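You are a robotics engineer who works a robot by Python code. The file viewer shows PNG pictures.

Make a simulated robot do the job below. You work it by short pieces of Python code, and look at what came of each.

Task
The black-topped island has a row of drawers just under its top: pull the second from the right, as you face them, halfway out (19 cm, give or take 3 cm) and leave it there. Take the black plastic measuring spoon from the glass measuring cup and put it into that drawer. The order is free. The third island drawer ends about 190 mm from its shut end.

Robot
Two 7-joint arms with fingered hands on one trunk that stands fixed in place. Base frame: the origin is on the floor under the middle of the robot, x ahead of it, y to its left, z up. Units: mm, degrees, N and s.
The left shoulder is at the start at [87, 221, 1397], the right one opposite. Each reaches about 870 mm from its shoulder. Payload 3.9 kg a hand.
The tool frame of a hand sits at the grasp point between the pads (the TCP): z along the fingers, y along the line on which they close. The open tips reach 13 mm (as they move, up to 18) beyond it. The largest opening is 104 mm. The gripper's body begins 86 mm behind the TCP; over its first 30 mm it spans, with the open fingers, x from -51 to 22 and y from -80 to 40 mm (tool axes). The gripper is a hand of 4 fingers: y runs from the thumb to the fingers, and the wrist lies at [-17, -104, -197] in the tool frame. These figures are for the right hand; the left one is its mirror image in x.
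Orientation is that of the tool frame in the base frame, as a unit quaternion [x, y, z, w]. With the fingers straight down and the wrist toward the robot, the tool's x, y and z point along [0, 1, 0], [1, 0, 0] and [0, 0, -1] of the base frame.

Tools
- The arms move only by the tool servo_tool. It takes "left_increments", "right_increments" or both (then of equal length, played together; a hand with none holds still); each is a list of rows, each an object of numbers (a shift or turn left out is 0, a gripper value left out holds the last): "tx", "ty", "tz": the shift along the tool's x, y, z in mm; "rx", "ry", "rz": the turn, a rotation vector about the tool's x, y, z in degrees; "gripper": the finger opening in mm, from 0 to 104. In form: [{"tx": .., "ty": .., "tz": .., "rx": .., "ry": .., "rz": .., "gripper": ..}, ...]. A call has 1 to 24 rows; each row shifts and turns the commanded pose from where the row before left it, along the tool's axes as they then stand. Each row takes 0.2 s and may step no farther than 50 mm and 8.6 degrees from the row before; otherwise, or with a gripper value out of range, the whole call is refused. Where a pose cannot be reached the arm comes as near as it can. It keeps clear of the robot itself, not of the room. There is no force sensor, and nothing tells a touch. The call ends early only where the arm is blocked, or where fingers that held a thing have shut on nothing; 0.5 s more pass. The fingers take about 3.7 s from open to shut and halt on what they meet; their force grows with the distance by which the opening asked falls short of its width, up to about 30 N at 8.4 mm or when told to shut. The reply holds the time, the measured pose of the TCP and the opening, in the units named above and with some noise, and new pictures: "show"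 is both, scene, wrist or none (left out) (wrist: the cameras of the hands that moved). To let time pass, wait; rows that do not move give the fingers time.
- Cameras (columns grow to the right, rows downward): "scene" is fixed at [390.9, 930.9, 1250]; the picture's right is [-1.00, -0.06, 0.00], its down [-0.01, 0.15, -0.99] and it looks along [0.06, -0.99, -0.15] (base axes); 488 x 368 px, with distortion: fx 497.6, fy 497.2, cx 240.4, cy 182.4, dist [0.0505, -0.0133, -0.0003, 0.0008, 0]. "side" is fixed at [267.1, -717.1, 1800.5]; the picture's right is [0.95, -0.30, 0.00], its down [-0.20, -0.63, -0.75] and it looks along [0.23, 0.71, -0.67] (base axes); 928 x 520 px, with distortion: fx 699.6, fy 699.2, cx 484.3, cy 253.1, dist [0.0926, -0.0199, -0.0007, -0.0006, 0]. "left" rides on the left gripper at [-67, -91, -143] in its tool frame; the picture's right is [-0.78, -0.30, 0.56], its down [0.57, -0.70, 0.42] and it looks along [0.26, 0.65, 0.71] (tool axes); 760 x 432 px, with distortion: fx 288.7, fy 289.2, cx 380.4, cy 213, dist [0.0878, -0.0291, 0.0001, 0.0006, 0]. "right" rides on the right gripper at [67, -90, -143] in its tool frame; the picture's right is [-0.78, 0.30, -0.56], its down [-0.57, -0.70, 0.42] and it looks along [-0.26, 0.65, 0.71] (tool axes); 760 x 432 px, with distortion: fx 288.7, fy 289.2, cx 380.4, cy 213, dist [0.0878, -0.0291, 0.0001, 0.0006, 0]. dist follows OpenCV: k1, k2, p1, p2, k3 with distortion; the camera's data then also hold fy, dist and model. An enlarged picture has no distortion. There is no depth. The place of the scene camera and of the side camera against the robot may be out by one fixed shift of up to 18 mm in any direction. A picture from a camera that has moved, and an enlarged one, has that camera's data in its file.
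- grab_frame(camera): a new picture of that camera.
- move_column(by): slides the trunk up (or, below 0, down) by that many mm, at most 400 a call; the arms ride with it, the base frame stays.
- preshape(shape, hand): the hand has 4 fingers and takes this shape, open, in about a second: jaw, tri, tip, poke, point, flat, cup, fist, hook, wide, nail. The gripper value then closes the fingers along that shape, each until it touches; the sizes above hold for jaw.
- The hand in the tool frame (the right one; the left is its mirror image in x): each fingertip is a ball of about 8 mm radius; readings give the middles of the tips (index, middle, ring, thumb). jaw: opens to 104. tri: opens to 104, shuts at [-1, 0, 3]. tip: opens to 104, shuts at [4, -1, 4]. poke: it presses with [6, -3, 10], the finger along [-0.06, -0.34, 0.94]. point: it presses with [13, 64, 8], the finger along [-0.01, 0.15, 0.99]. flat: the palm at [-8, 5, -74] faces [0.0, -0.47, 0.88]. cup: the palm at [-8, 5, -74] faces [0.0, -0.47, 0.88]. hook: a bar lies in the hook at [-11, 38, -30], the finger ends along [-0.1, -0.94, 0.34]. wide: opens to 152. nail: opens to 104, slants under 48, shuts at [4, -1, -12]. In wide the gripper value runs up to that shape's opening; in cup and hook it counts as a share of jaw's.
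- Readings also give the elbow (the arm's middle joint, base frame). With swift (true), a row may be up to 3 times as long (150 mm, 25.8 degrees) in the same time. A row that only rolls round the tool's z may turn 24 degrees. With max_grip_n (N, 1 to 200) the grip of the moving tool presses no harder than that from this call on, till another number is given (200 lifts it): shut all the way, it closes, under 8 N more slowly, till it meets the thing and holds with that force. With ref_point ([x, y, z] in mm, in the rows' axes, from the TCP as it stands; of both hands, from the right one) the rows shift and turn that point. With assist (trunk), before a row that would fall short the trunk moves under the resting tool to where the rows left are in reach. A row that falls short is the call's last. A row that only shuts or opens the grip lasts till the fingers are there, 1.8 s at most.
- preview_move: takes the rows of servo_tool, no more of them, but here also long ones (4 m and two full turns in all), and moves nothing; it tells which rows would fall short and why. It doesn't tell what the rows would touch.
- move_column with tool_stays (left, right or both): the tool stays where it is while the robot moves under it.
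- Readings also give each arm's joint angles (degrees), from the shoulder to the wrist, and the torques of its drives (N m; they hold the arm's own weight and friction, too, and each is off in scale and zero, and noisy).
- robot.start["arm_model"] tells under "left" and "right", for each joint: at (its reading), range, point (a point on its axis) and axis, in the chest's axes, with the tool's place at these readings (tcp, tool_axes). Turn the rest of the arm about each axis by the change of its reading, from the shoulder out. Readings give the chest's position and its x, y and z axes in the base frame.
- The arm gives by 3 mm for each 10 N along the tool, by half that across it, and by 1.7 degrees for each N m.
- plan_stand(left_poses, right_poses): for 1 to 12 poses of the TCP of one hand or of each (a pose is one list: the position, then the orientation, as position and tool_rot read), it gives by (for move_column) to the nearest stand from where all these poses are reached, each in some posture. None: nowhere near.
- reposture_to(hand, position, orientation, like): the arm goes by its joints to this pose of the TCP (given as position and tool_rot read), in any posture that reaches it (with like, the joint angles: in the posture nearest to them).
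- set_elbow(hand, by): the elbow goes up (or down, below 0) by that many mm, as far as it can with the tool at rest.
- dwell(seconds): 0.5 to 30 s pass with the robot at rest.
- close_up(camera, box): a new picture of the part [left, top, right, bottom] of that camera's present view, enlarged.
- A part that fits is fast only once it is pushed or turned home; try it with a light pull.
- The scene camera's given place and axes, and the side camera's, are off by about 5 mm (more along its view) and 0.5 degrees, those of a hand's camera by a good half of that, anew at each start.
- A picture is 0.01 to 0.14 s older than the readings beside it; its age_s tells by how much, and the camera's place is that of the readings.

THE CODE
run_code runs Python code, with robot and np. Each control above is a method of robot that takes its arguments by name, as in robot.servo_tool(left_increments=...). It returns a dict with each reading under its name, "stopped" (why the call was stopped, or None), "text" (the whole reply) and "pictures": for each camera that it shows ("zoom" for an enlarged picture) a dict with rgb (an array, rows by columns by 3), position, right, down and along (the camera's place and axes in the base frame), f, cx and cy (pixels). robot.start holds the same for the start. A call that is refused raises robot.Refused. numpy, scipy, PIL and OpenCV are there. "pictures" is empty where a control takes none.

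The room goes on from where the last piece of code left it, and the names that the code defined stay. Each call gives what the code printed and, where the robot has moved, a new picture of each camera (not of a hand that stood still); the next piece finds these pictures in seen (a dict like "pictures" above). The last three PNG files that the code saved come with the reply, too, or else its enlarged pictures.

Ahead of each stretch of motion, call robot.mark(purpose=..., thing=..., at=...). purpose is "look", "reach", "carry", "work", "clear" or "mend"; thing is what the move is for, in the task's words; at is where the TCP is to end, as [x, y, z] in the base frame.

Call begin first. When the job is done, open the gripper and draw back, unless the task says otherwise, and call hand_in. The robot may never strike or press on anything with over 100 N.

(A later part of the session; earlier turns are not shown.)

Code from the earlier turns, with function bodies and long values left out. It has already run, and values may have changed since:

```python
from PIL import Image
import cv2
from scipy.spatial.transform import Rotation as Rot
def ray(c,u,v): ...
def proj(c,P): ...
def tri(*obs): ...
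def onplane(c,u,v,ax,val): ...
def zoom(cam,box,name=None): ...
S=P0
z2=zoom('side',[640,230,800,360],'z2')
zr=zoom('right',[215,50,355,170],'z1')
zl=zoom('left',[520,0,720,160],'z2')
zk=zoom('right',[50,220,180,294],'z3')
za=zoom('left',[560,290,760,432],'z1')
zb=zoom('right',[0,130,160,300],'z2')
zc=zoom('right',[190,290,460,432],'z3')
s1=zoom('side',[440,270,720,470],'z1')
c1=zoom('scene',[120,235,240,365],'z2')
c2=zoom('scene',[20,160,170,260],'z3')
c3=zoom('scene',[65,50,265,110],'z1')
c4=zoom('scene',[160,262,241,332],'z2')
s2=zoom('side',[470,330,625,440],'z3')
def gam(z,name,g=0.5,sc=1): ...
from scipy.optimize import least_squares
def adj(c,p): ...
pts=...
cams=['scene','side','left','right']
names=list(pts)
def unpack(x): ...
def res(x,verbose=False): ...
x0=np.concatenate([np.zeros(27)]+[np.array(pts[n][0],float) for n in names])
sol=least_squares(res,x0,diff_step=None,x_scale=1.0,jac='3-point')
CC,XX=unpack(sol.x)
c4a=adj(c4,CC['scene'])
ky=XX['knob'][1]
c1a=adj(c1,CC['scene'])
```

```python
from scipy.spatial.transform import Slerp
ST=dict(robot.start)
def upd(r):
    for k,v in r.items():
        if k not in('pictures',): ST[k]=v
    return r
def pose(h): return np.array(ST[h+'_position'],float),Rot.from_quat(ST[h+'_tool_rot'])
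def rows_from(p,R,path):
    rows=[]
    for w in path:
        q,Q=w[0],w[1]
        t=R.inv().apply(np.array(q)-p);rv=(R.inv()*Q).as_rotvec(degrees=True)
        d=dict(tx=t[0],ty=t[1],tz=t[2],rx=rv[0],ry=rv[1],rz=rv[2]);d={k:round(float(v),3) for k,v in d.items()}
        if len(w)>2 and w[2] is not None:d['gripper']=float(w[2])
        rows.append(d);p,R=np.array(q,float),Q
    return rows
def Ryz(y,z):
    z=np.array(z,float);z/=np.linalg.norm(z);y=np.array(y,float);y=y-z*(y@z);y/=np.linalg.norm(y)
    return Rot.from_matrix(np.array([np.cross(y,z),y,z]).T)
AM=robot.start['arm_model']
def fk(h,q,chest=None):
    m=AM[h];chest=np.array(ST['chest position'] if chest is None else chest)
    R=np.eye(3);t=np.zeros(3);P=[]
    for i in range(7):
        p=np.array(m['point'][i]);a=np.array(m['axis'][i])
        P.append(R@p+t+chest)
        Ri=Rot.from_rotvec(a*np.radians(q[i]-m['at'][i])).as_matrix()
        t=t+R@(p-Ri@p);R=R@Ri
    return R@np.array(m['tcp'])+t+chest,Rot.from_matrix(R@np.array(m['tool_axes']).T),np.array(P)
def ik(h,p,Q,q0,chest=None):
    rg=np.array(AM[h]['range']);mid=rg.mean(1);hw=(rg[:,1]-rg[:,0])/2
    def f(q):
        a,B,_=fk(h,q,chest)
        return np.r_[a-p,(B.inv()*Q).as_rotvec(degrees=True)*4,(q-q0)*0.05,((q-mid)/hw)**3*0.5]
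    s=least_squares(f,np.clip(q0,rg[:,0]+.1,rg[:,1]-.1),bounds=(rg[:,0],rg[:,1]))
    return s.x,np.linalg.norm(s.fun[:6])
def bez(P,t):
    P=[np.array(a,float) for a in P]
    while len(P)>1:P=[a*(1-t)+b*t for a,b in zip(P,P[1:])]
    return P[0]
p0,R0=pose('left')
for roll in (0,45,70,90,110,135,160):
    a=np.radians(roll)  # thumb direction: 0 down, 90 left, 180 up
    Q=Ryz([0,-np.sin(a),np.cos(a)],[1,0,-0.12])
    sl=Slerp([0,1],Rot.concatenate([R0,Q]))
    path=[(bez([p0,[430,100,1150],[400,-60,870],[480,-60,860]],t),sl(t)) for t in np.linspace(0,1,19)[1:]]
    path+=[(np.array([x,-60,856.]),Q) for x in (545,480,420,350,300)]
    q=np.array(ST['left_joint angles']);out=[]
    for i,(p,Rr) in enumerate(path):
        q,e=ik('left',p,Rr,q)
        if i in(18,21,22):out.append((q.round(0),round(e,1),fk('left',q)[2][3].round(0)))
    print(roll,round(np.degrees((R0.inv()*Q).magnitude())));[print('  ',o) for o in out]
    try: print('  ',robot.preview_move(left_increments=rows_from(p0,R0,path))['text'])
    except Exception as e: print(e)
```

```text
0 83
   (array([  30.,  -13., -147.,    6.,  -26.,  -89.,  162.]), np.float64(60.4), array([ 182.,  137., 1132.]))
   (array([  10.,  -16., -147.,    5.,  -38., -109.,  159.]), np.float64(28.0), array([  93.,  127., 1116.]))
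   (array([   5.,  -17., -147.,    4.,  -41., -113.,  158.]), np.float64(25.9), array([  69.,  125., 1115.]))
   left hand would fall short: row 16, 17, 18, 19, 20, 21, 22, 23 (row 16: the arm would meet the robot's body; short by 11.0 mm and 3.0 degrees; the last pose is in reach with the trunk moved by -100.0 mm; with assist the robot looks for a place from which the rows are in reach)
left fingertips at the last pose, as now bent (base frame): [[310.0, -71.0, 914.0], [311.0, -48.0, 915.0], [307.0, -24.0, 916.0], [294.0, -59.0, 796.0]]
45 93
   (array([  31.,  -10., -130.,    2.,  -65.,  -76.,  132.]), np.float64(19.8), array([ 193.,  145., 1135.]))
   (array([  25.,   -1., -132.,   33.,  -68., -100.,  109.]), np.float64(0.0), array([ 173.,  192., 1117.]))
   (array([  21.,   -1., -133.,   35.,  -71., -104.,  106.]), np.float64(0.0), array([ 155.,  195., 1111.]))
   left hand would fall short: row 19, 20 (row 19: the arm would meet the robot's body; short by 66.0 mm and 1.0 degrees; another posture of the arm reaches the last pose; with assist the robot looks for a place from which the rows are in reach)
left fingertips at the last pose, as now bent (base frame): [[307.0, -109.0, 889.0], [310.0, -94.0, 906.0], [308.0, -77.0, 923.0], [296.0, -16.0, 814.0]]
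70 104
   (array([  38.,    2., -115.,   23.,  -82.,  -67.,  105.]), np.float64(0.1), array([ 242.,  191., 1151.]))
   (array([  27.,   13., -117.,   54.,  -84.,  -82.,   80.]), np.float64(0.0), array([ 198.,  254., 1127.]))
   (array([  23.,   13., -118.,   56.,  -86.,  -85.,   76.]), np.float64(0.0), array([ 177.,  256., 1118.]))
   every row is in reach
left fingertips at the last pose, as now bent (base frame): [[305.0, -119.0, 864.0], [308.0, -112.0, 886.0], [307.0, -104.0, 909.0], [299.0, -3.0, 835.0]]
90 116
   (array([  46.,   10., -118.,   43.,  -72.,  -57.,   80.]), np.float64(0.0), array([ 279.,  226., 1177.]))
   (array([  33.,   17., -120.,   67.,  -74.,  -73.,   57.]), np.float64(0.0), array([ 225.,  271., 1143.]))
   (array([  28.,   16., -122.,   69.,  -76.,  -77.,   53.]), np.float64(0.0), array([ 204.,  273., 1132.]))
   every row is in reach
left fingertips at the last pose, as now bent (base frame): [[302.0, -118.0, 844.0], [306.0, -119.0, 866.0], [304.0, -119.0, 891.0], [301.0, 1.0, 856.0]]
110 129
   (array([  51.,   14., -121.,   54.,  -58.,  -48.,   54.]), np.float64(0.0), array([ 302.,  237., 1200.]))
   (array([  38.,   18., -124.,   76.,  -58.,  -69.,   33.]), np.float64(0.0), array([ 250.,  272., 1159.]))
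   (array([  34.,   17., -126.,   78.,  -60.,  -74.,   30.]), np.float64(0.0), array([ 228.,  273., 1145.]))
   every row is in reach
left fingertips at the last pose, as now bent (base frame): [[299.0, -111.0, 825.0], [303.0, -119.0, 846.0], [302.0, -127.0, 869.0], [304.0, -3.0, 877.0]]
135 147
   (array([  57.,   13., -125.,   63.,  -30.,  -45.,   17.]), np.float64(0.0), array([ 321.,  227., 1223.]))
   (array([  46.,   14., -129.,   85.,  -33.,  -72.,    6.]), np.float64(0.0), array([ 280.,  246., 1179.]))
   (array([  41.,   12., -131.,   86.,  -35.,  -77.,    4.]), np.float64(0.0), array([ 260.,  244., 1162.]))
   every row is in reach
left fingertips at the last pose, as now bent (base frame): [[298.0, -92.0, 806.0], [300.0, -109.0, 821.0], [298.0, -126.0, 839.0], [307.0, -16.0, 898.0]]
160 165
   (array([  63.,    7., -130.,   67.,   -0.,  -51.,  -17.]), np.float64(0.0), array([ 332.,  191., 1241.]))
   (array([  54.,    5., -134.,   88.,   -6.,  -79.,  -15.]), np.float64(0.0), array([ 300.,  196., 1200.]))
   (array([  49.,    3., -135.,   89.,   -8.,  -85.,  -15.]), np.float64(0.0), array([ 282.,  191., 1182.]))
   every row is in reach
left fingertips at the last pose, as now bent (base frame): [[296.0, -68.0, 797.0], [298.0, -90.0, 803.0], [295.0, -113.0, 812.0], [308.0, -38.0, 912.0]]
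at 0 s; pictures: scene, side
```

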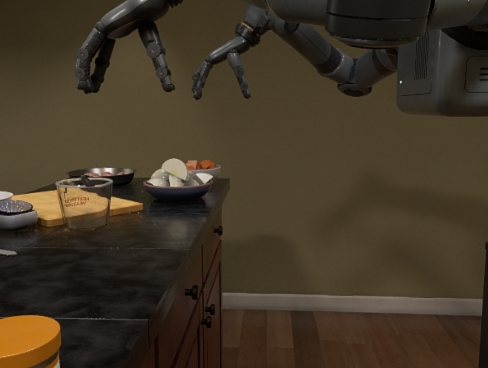

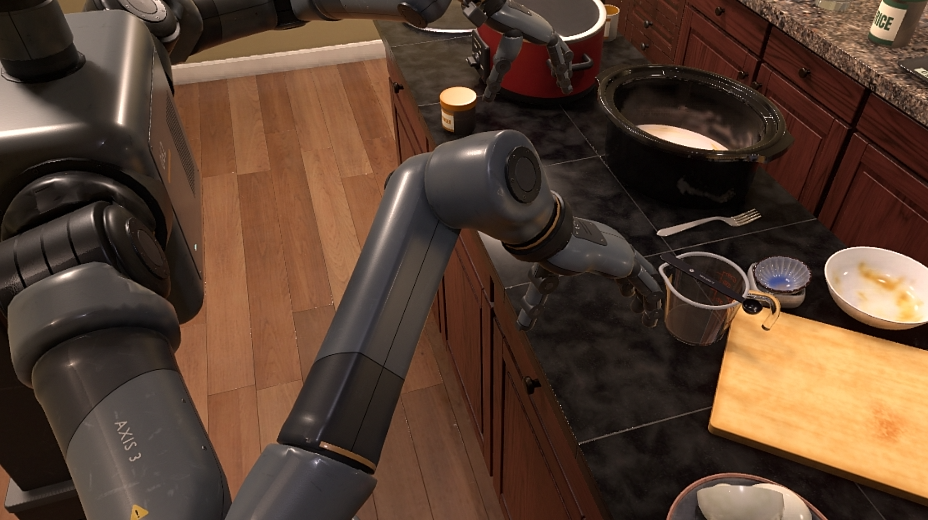

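```python
CMD={h:pose(h) for h in('left','right')}
def go(h,path,show=None,**kw):
    p,R=CMD[h];rows=rows_from(p,R,path)
    if show:kw['show']=show
    r=upd(robot.servo_tool(**{h+'_increments':rows},**kw))
    CMD[h]=(np.array(path[-1][0],float),path[-1][1])
    a,B=pose(h)
    print('stopped',r['stopped'],'| pos',a,'err',(a-CMD[h][0]).round(1),'rot err',(B*CMD[h][1].inv()).as_rotvec(degrees=True).round(1),'w',r[h+'_width'])
    print(' tips',r[h+'_fingertips'],'\n q',r[h+'_joint angles'],'tau',r[h+'_joint torques'],'chest',r['chest position'])
    if r['stopped']:print(r['text']);CMD[h]=pose(h)
    return r
def chk(h,path):
    rows=rows_from(*CMD[h],path)
    print(len(rows),'max step',max(np.linalg.norm([r['tx'],r['ty'],r['tz']]) for r in rows).round(1),max(np.linalg.norm([r['rx'],r['ry'],r['rz']]) for r in rows).round(1))
    t=robot.preview_move(**{h+'_increments':rows})['text'];print(t);return 'every row is in reach' in t
def ease(n,k=0.5):
    t=np.linspace(0,1,n+1)[1:];return (1-k)*t+k*(1-np.cos(np.pi*t))/2
a=np.radians(100)
QL=Ryz([0,-np.sin(a),np.cos(a)],[1,0,-0.05])
p0,R0=CMD['left'];sl=Slerp([0,1],Rot.concatenate([R0,QL]))
pre=np.array([492,-60,857.])
path=[(bez([p0,[470,90,1170],[400,-60,880],pre],t),sl(t),104-40*t) for t in ease(20)]
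hp=np.array([[x,y,z] for x in(-25,51) for y in(-69,75) for z in(-129,18)]+[[-85,-100,-143],[17,-104,-197]])
cl=[]
for p,Rr,_ in path:
    W=p+Rr.apply(hp);cl.append(min(np.hypot(max(0,529-w[0]),max(0,w[2]-982,943-w[2])) for w in W))
print(np.round(cl))
if chk('left',path) and min(cl)>30:
    robot.mark(purpose='reach',thing='knob of the second drawer from the right',at=[543,-60,855])
    r=upd(robot.preshape(shape='tri',hand='left'));print(r['left_fingertips'])
    go('left',path)
```

```text
[259. 245. 227. 208. 186. 164. 143. 112.  77.  44.  28.  36.  18.  21.  25.  29.  37.  40.  35.  29.]
20 max step 40.5 8.0
every row is in reach
left fingertips at the last pose, as now bent (base frame): [[494.0, -115.0, 835.0], [496.0, -120.0, 857.0], [494.0, -124.0, 881.0], [494.0, 0.0, 867.0]]
at 0 s; pictures: scene, side
```

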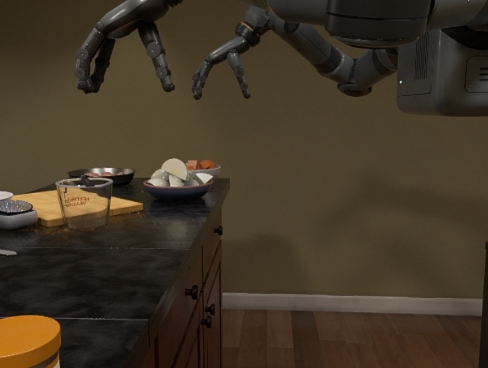

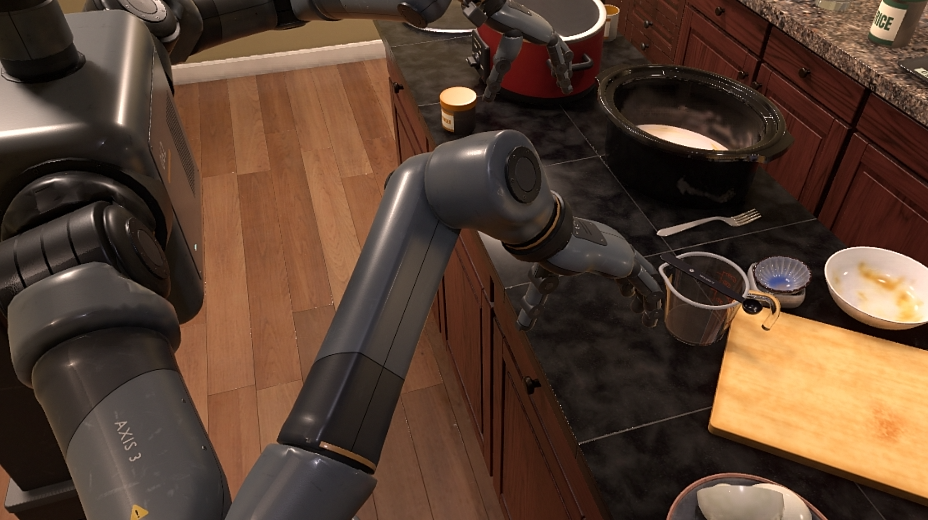

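```python
path=[(bez([p0,[430,90,1180],[365,-60,870],pre],t),sl(t),104-40*t) for t in ease(20)]
cl=[]
for p,Rr,_ in path:
    W=p+Rr.apply(hp);cl.append(min(np.hypot(max(0,529-w[0]),max(0,w[2]-982,943-w[2])) for w in W))
print(np.round(cl))
if chk('left',path) and min(cl[:-2])>35:
    robot.mark(purpose='reach',thing='knob of the second drawer from the right',at=[543,-60,855])
    r=upd(robot.preshape(shape='tri',hand='left'));print(r['left_fingertips'])
    go('left',path)
```

```text
[260. 247. 232. 214. 196. 176. 146. 114.  83.  60.  55.  48.  40.  42.  42.  43.  46.  46.  37.  29.]
20 max step 41.5 8.0
every row is in reach
left fingertips at the last pose, as now bent (base frame): [[495.0, -115.0, 835.0], [497.0, -120.0, 857.0], [494.0, -124.0, 881.0], [494.0, 0.0, 867.0]]
[[-11.2, 59.2, 3.1], [11.1, 60.6, 3.9], [30.3, -7.9, -49.4], [0.5, -59.7, 1.1]]
stopped None | pos [491.6 -59.7 856.7] err [-0.4  0.3 -0.3] rot err [0.2 0.1 0. ] w 64.7
 tips [[-10.1, 40.2, 4.0], [10.9, 40.7, 3.9], [29.2, -6.9, -53.7], [-0.9, -40.9, 3.1]] 
 q [47.6, 12.5, -125.7, 55.4, -61.3, -63.0, 60.7] tau [10.72, 0.03, 2.32, 0.16, -0.31, -0.77, 0.03] chest [-0.1, -0.2, 1388.6]
at 5 s; pictures: scene, left, side
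```

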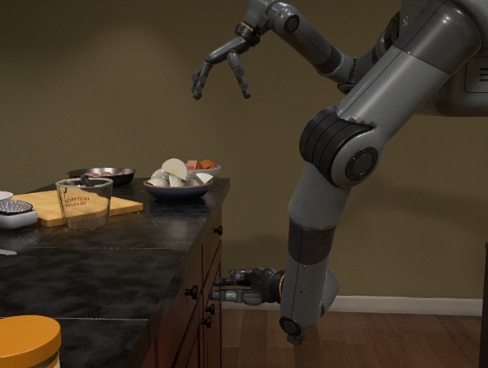

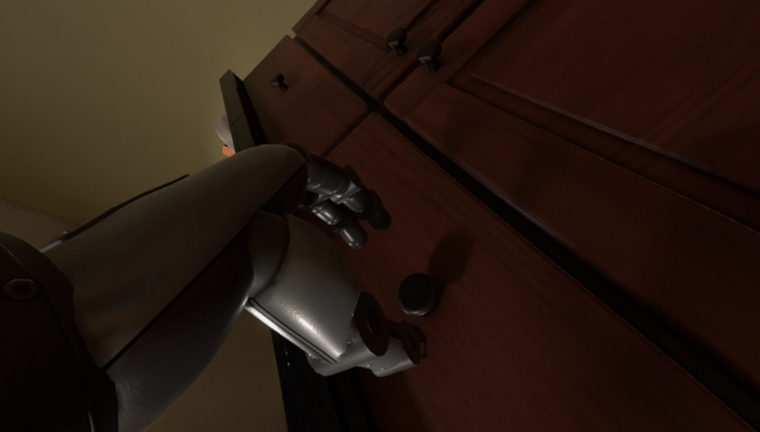

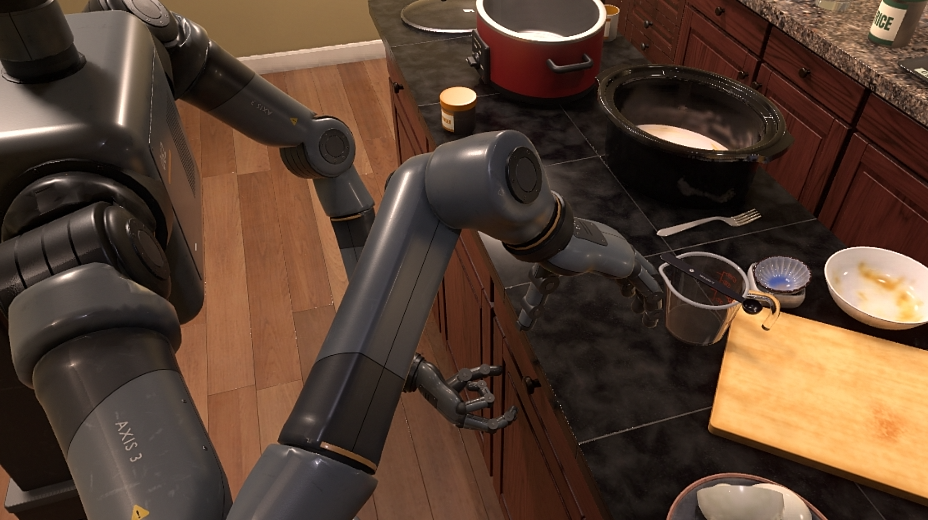

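```python
def tips(h):
    p,R=pose(h);return p+R.apply(np.array(ST[h+'_fingertips']))
def overlay(z,name,P,cn=None,g=0.5,sc=1):
    a=(255*(z['rgb']/255.)**g).astype(np.uint8)
    a=cv2.resize(a,None,fx=sc,fy=sc,interpolation=cv2.INTER_CUBIC)
    c=adj(z,CC[cn]) if cn else z
    uv=proj(c,P)
    for u,v in uv:
        if abs(u)<5e3 and abs(v)<5e3: cv2.drawMarker(a,(int(round(u*sc)),int(round(v*sc))),(0,255,0),cv2.MARKER_CROSS,9,1)
    Image.fromarray(a).save(name+'.png');print(name,(uv*sc).round(0).tolist())
L1=seen['left']
P=np.vstack([tips('left'),XX['knob']])
k1=zoom('left',[330,190,490,380]);overlay(k1,'z1',P)
k2=zoom('scene',[175,255,260,320]);overlay(k2,'z2',P,'scene',sc=2)
k3=zoom('side',[430,350,590,440]);overlay(k3,'z3',P,'side')
```

```text
z1 [[312.0, 61.0], [259.0, 98.0], [82.0, 210.0], [384.0, 334.0], [395.0, 229.0]]
z2 [[488.0, 442.0], [484.0, 330.0], [767.0, 265.0], [437.0, 482.0], [234.0, 429.0]]
z3 [[475.0, 381.0], [485.0, 349.0], [242.0, 211.0], [389.0, 117.0], [572.0, 203.0]]
at 5 s; pictures: z1.png, z2.png, z3.png
```

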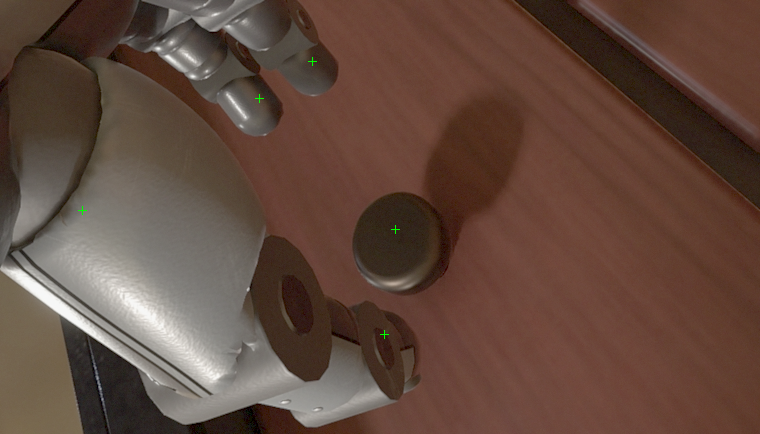

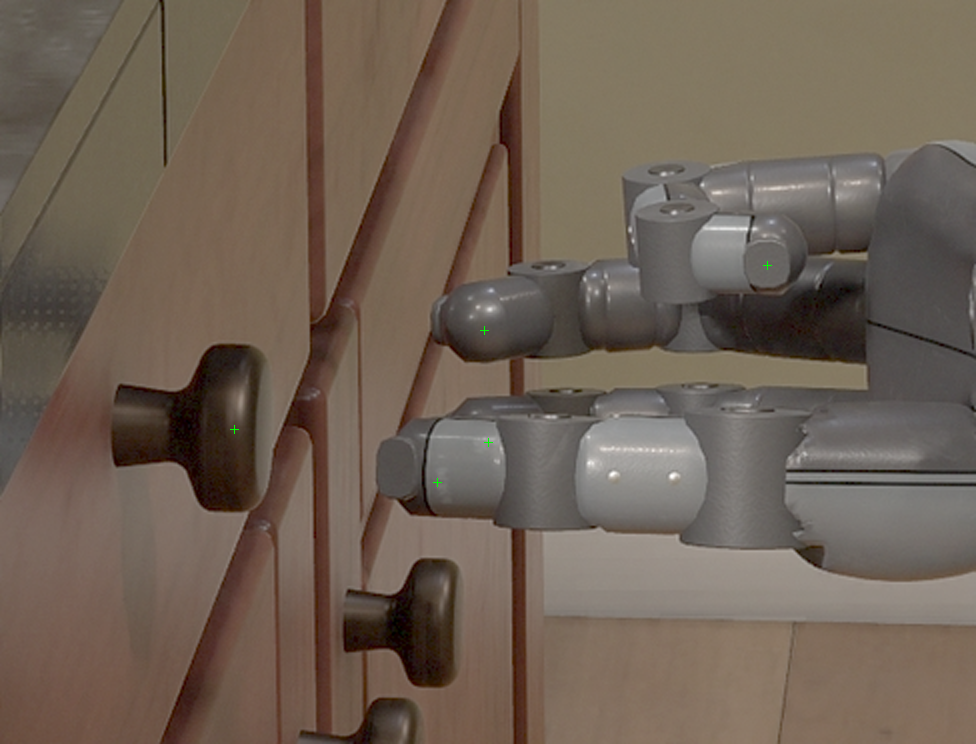

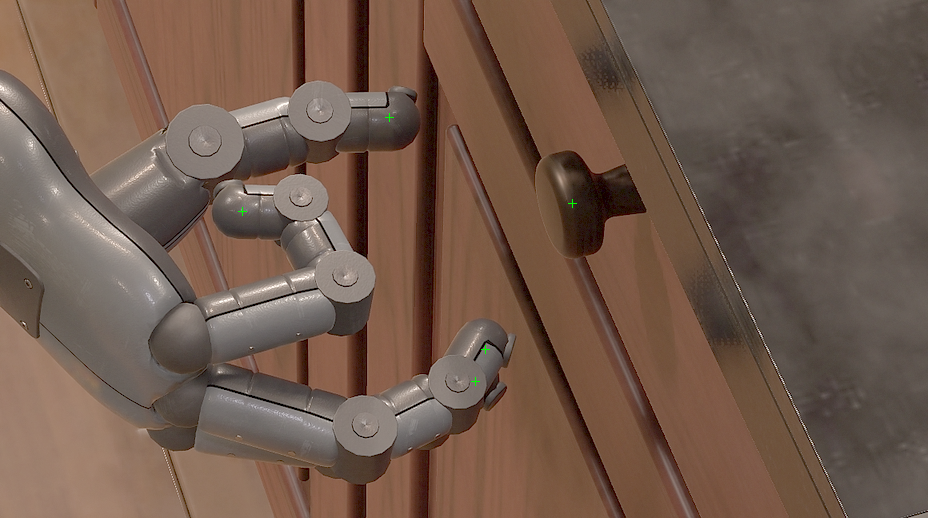

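```python
def line(h,p1,n,Q=None,g=None,k=.5):
    p,R=CMD[h];Q=R if Q is None else Q
    s=Slerp([0,1],Rot.concatenate([R,Q]))
    return [(p+(np.array(p1,float)-p)*t,s(min(t,1)),g) for t in ease(n,k)]
G=np.array([542.5,-58.8,854.6])
robot.mark(purpose='reach',thing='knob of the second drawer from the right',at=G.tolist())
path=line('left',G,4,g=48)+[(G,QL,0)]
go('left',path)
P=np.vstack([tips('left'),XX['knob']])
k1=zoom('left',[330,190,490,380]);overlay(k1,'z1',P)
k2=zoom('scene',[165,255,250,320]);overlay(k2,'z2',P,'scene',sc=2)
k3=zoom('side',[440,340,600,430]);overlay(k3,'z3',P,'side')
```

```text
stopped None | pos [546.2 -56.2 855.9] err [3.7 2.6 1.3] rot err [-0.  -0.3 -0.2] w 10.9
 tips [[-8.2, 14.4, 3.1], [11.2, 4.5, 1.2], [30.2, -6.6, -60.3], [-0.5, -14.6, 1.8]] 
 q [47.4, 10.6, -121.2, 44.4, -67.7, -55.7, 68.5] tau [8.9, -2.34, 0.61, 0.93, -0.46, 0.16, 0.14] chest [-0.1, 0.1, 1386.9]
z1 [[336.0, 129.0], [288.0, 193.0], [61.0, 203.0], [346.0, 233.0], [298.0, 163.0]]
z2 [[293.0, 466.0], [290.0, 370.0], [615.0, 267.0], [271.0, 456.0], [349.0, 430.0]]
z3 [[563.0, 299.0], [555.0, 238.0], [346.0, 217.0], [530.0, 200.0], [514.0, 261.0]]
at 9 s; pictures: scene, left, side, z1.png, z2.png, z3.png
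```

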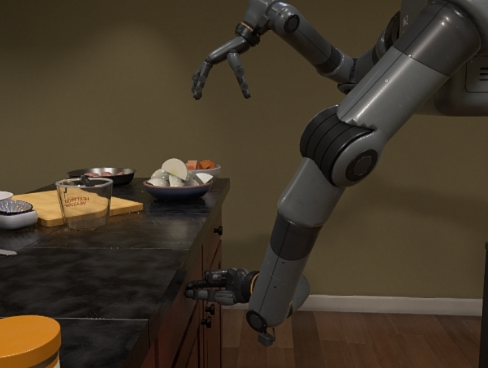

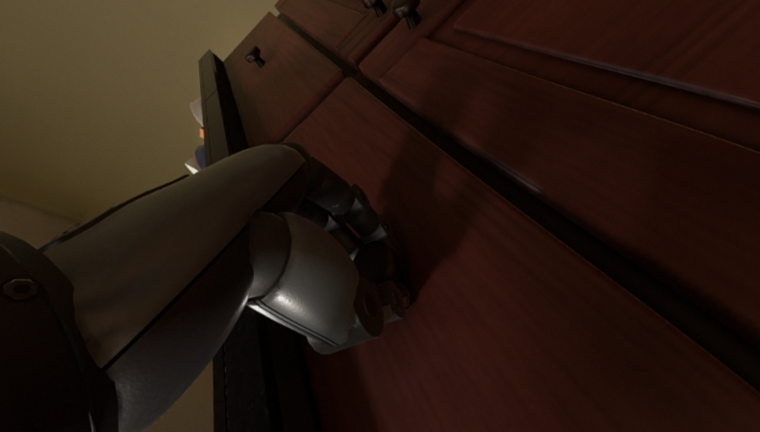

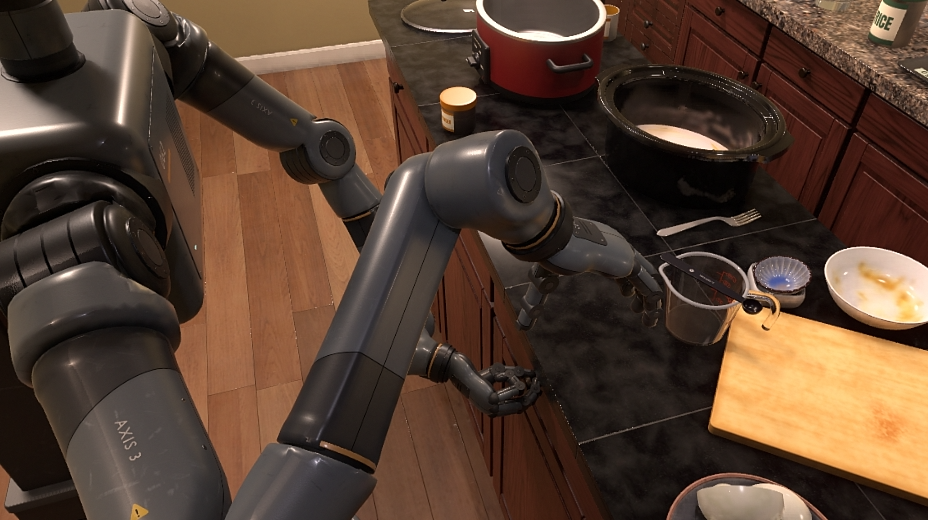

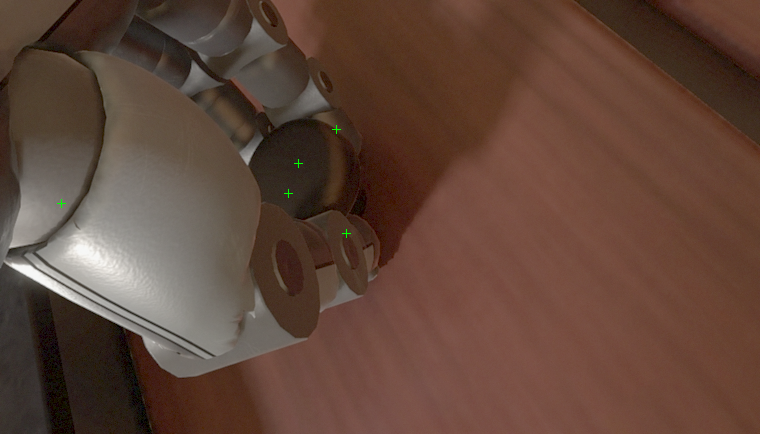

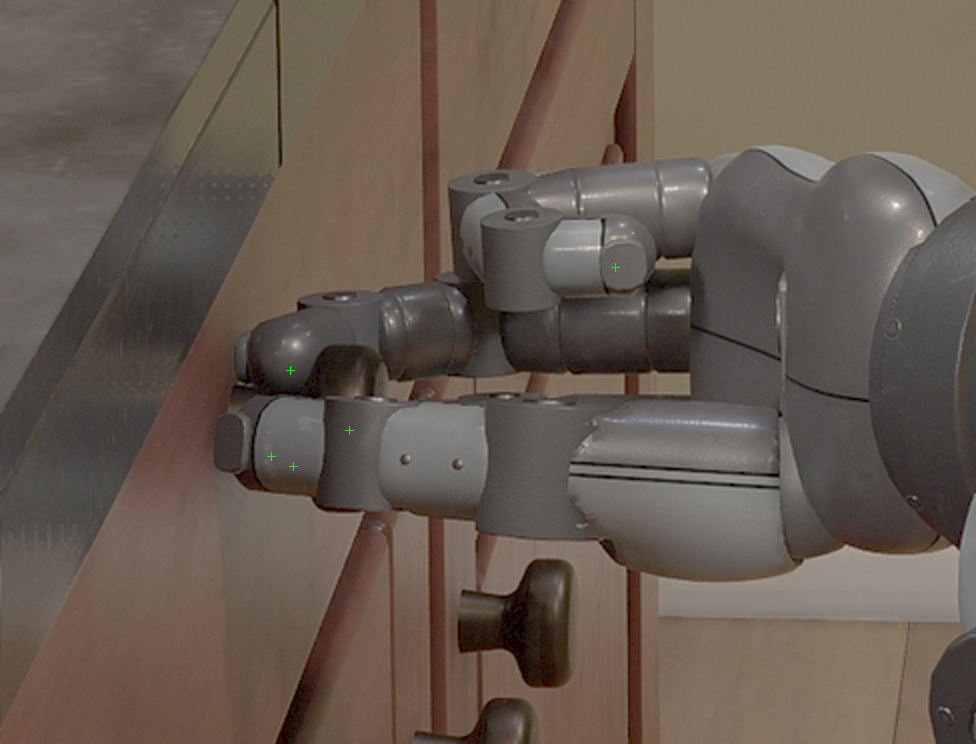

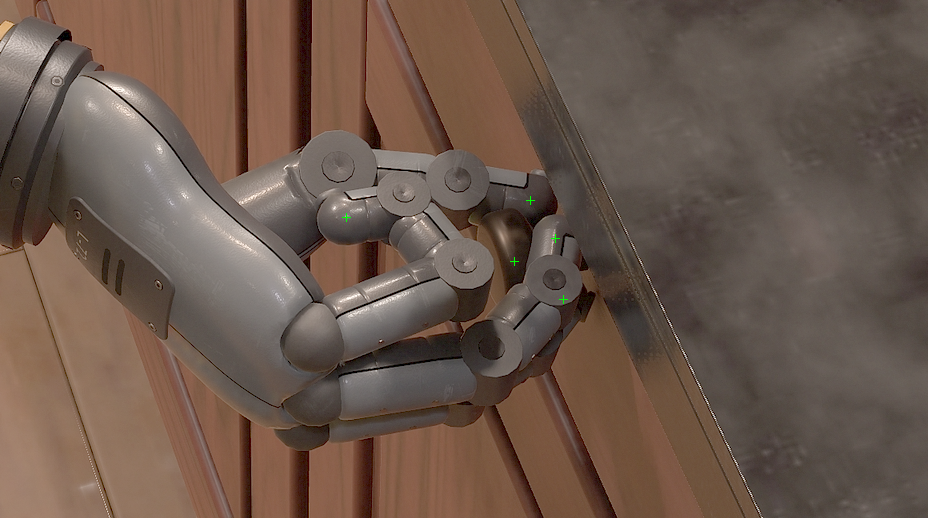

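```python
E=np.array([351.5,-57.8,855.0])
robot.mark(purpose='work',thing='second drawer from the right',at=E.tolist())
path=line('left',E,14,k=.85)
go('left',path)
```

```text
stopped None | pos [355.2 -56.6 855.4] err [3.7 1.2 0.4] rot err [-0.2 -0.2  0.2] w 10.4
 tips [[-8.1, 14.7, 3.8], [11.2, 4.5, 1.2], [30.0, -3.8, -64.2], [-0.5, -14.6, 1.8]] 
 q [35.0, 16.5, -123.0, 68.2, -68.6, -73.4, 46.0] tau [3.18, -3.11, -1.05, 3.58, -1.0, 0.65, 0.14] chest [0.3, 0.2, 1386.6]
at 13 s; pictures: scene, left, side
```

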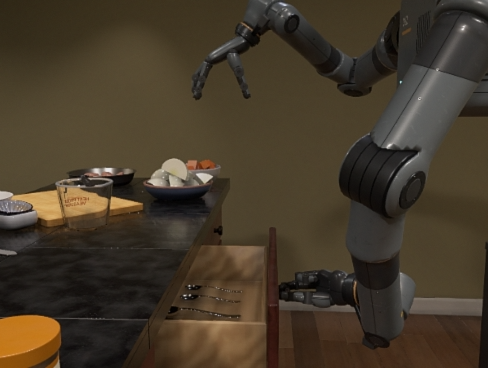

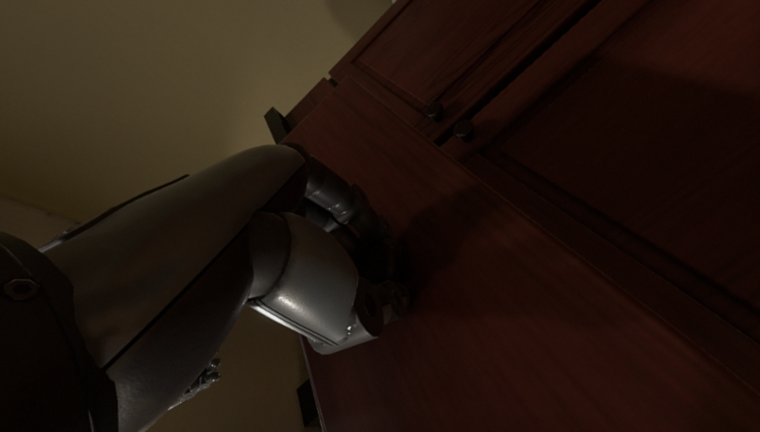

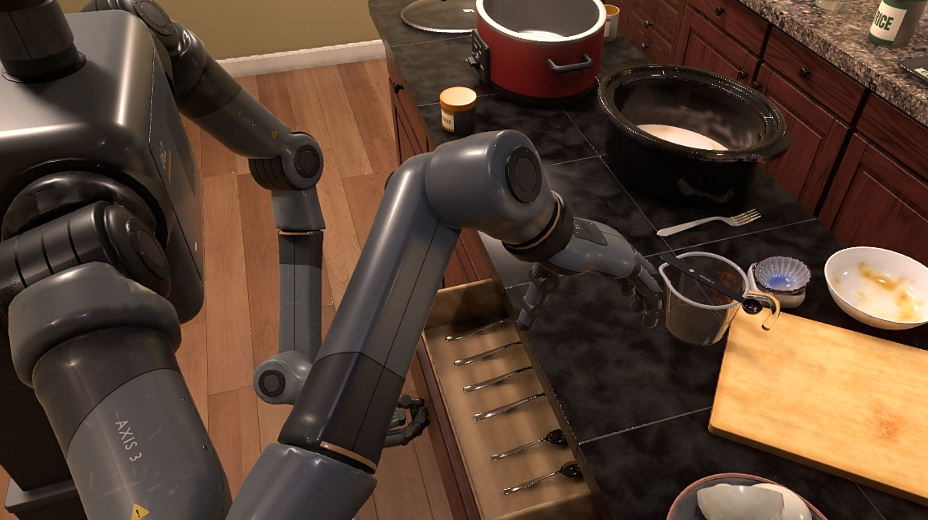

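```python
B=np.array([285,-10,865.])
path=[(E,QL,58)]+[(bez([E,[295,-58,856],B],t),QL,58) for t in ease(6,.8)]
if chk('left',path):
    robot.mark(purpose='clear',thing='knob of the second drawer from the right',at=B.tolist())
    go('left',path)
d1=zoom('side',[380,270,660,520]);gam(d1,'z1',.6,2)
d2=zoom('scene',[140,215,320,368]);gam(d2,'z2',.6,2)
d3=zoom('right',[0,150,330,432]);gam(d3,'z3',.6,2)
```

```text
7 max step 20.1 0.0
every row is in reach
left fingertips at the last pose, as now bent (base frame): [[288.0, -21.0, 855.0], [288.0, -16.0, 875.0], [223.0, -10.0, 899.0], [288.0, 6.0, 867.0]]
stopped None | pos [286.   -9.5 864.9] err [ 1.   0.5 -0.1] rot err [ 0.1  0.1 -0.1] w 56.9
 tips [[-9.8, 37.2, 3.8], [11.3, 37.0, 3.5], [29.7, -7.3, -53.9], [0.3, -38.1, 3.8]] 
 q [29.9, 24.1, -125.3, 77.3, -75.0, -79.5, 42.1] tau [3.05, -0.95, -0.11, 2.84, -0.99, -0.75, -0.01] chest [0.3, -0.3, 1388.1]
at 16 s; pictures: scene, left, side, z1.png, z2.png, z3.png
```

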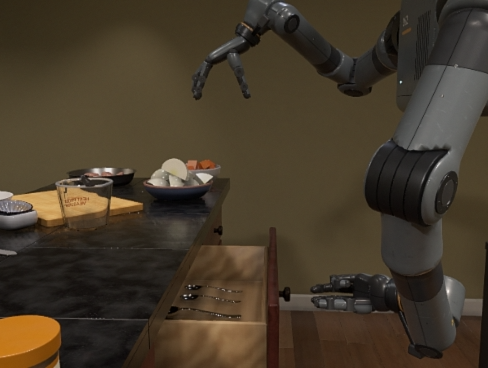

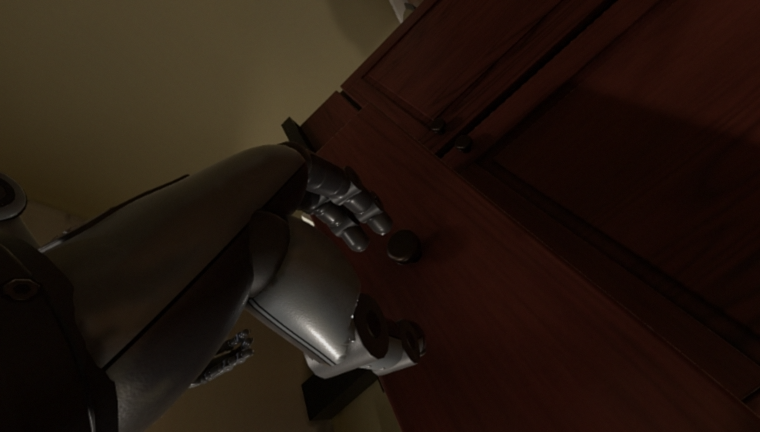

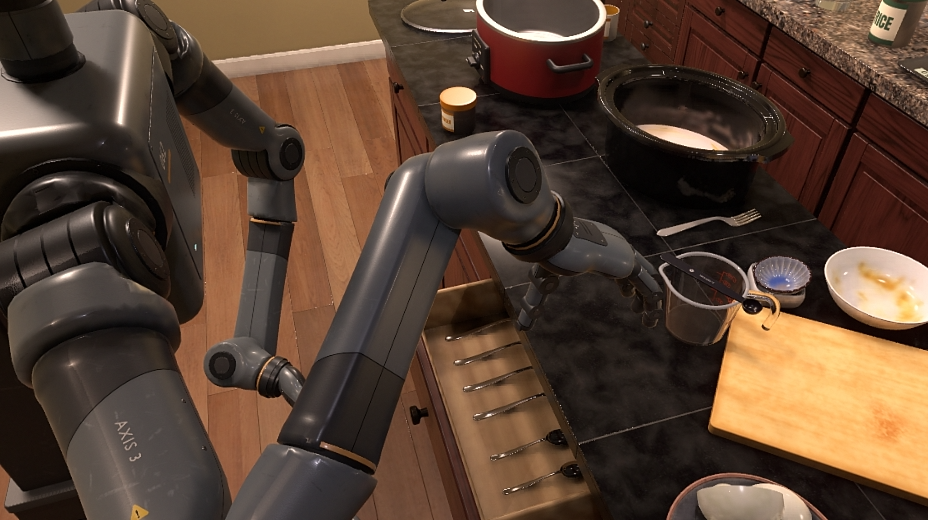

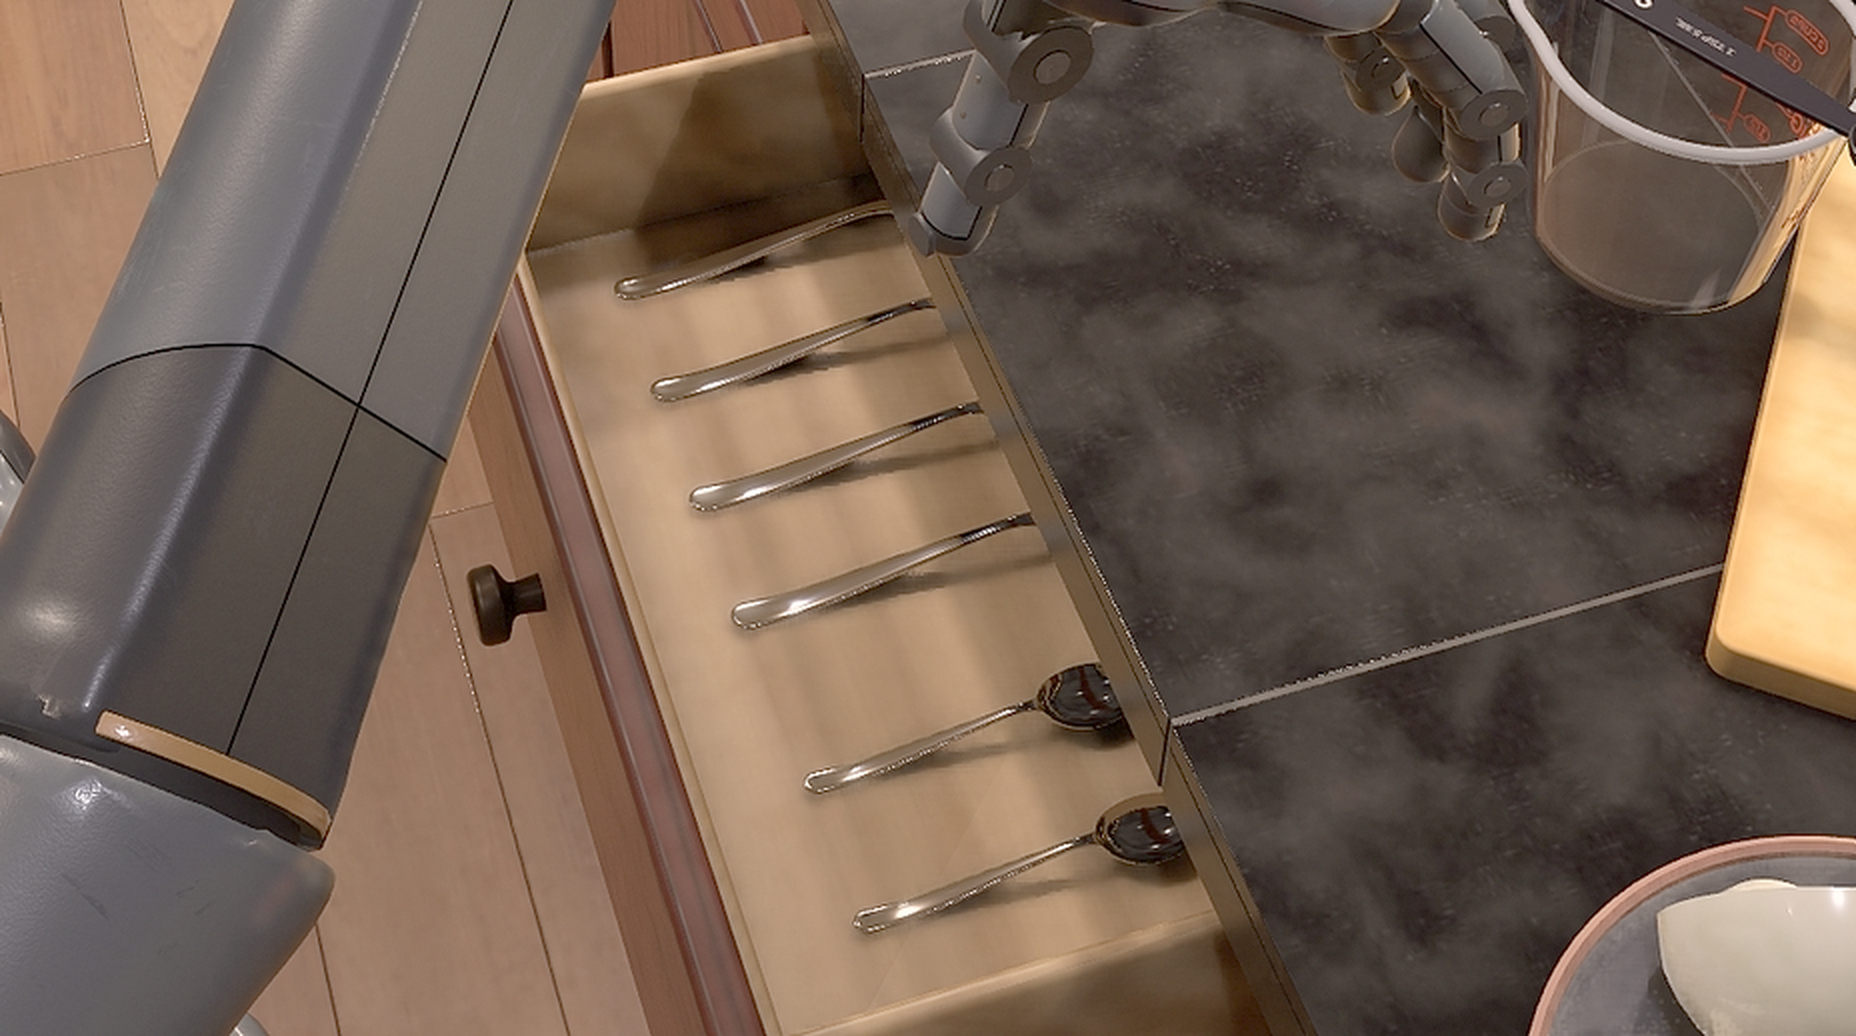

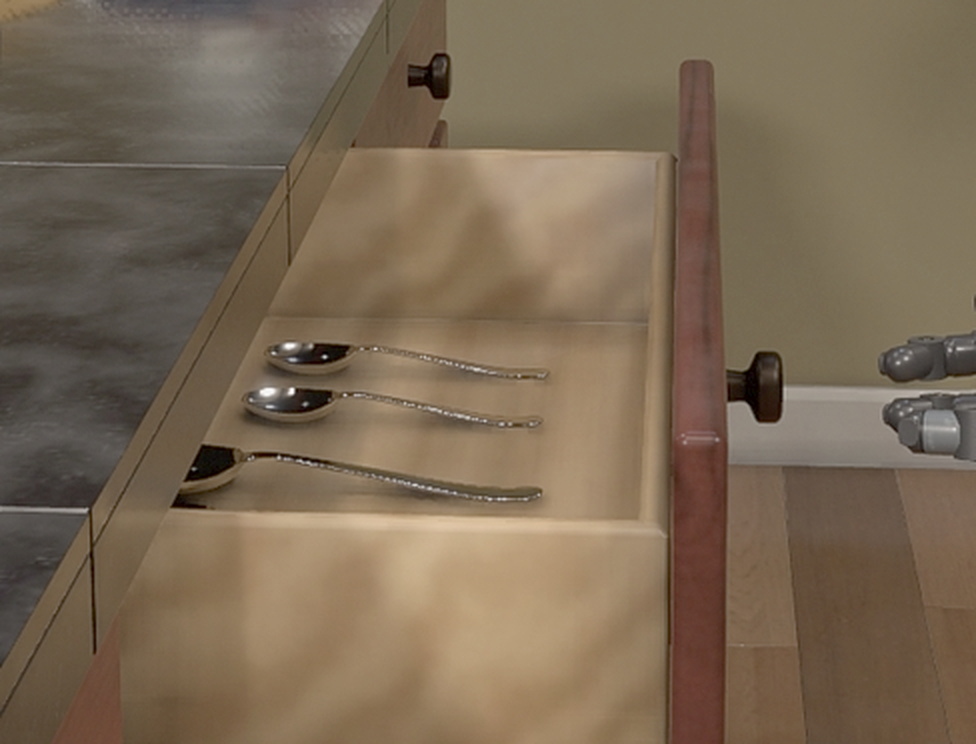

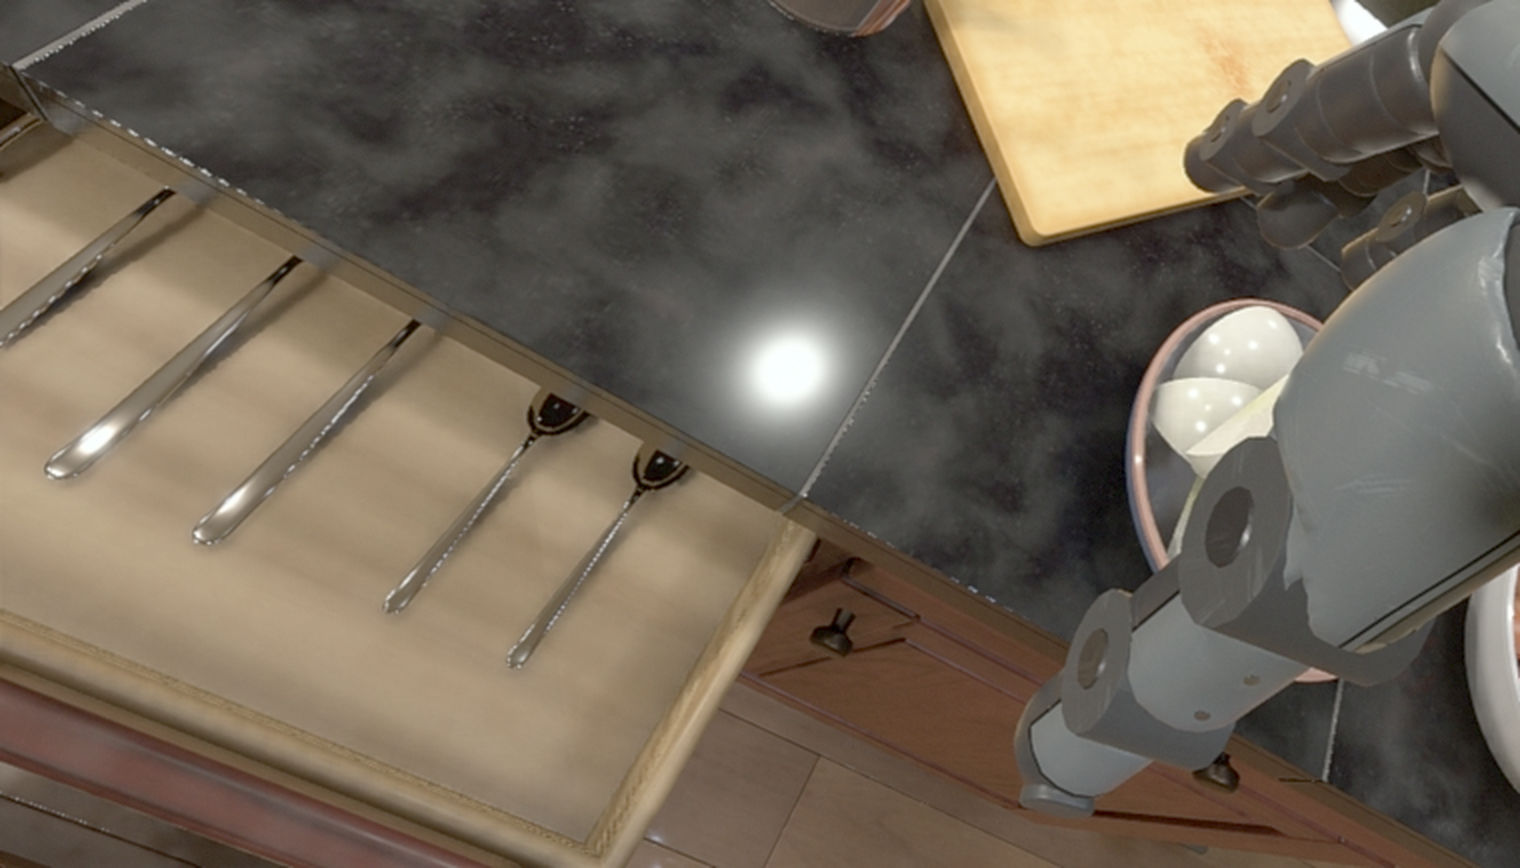

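```python
D1,D2,D3=adj(d1,CC['side']),adj(d2,CC['scene']),adj(d3,CC['right'])
h2=lambda c,u,v:(c,u/2,v/2)
print('knob',tri(h2(D1,491,605),h2(D2,767,386)))
print('sp6 end',tri(h2(D1,854,924),h2(D2,549,374),h2(D3,512,667)))
print('sp5 end',tri(h2(D1,805,785),h2(D2,541,421),h2(D3,389,611)))
print('sp4 end',tri(h2(D1,733,618),h2(D2,542,492),h2(D3,197,541)))
print('sp3 end',tri(h2(D1,690,500),h2(D3,48,474)))
print('sp5 neck',tri(h2(D1,1036,705),h2(D2,337,396),h2(D3,534,436)))
zf=795
print('floor corner R',onplane(D2,647/2,324/2,1,-295),onplane(D2,270/2,318/2,1,-295))
print('box corner top',tri(h2(D2,657,158),h2(D3,598,853)))
print('front top far',onplane(D2,681/2,62/2,1,-320),onplane(D2,712/2,62/2,1,-320))
print('front top near',onplane(D2,673/2,438/2,1,200),onplane(D2,726/2,438/2,1,200))
for zf in(785,795):
    print('floor L',onplane(D1,530/2,250/2,2,zf),onplane(D1,870/2,176/2,2,zf),'floor front',onplane(D3,0,608/2,2,zf),onplane(D3,588/2,847/2,2,zf),onplane(D2,647/2,324/2,2,zf))
# spoon outline
Z2=adj(z2,CC['side']);ZR=adj(zr,CC['right']);ZL=adj(zl,CC['left'])
ax=XX['bowl']-XX['end'];ax[2]=0;ax/=np.linalg.norm(ax);nx=np.array([-ax[1],ax[0],0]);print(ax,nx)
def sl_(c,u,v,z=1084):
    p=onplane(c,u,v,2,z)-XX['ring'];return (round(p@ax,1),round(p@nx,1))
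for c,L in((ZL,[(260,312),(306,318),(318,222),(354,240),(372,145),(397,170),(420,77),(446,86),(413,62),(493,36),(478,24)]),(Z2,[(262,91),(240,118),(365,146),(345,174),(470,212),(450,235),(566,272),(553,288),(630,318)])):
    print([sl_(c,*w) for w in L])
print('rim',[sl_(Z2,*w,z=1079) for w in[(235,155),(270,225),(340,282),(440,308),(520,292),(572,230),(540,160),(460,108),(370,93),(300,112)]])
```

```text
knob (array([345.5, -59.7, 856.3]), [0.8, 0.8])
sp6 end (array([ 445.5, -200.5,  805.4]), [1.4, 1.2, 0.7])
sp5 end (array([ 445.8, -140.2,  805.9]), [1.2, 1.1, 0.4])
sp4 end (array([440.7, -59.7, 806.8]), [0.7, 0.9, 0.4])
sp3 end (array([440.6,   2.5, 804.2]), [0.3, 0.3])
sp5 neck (array([ 539.3, -139.7,  816. ]), [1.0, 1.9, 0.9])
floor corner R [ 400.9 -295.   796.9] [ 599.5 -295.   796.7]
box corner top (array([ 395.9, -273.2,  892.8]), [0.3, 0.3])
front top far [ 383.9 -320.   931.2] [ 367.7 -320.   931.4]
front top near [384.3 200.  940.6] [367.8 200.  940.9]
floor L [413.1 174.2 785. ] [576.6 170.6 785. ] floor front [394.5 -19.6 785. ] [ 394.2 -281.3  785. ] [ 401.5 -327.5  785. ]
floor L [411.6 165.3 795. ] [573.4 161.8 795. ] floor front [394.7 -22.6 795. ] [ 394.4 -280.1  795. ] [ 401.  -300.1  795. ]
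[ 0.45 -0.89  0.  ] [0.89 0.45 0.  ]
[(np.float64(-46.7), np.float64(7.4)), (np.float64(-46.5), np.float64(-10.7)), (np.float64(1.9), np.float64(7.7)), (np.float64(-6.0), np.float64(-9.8)), (np.float64(44.2), np.float64(6.4)), (np.float64(31.0), np.float64(-8.9)), (np.float64(81.8), np.float64(4.9)), (np.float64(76.1), np.float64(-6.9)), (np.float64(90.7), np.float64(11.5)), (np.float64(102.7), np.float64(-12.1)), (np.float64(110.3), np.float64(-3.8))]
[(np.float64(-46.6), np.float64(7.6)), (np.float64(-43.6), np.float64(-10.9)), (np.float64(-2.2), np.float64(9.3)), (np.float64(1.1), np.float64(-8.7)), (np.float64(43.9), np.float64(6.6)), (np.float64(45.3), np.float64(-8.7)), (np.float64(84.0), np.float64(4.5)), (np.float64(85.0), np.float64(-5.7)), (np.float64(111.2), np.float64(0.5))]
rim [(np.float64(-35.5), np.float64(-24.1)), (np.float64(-5.0), np.float64(-45.5)), (np.float64(29.0), np.float64(-51.8)), (np.float64(60.7), np.float64(-37.5)), (np.float64(76.2), np.float64(-10.7)), (np.float64(72.7), np.float64(30.0)), (np.float64(45.1), np.float64(54.4)), (np.float64(8.7), np.float64(58.2)), (np.float64(-19.8), np.float64(41.1)), (np.float64(-32.3), np.float64(13.1))]
at 16 s; pictures: none, as the robot has not moved
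```

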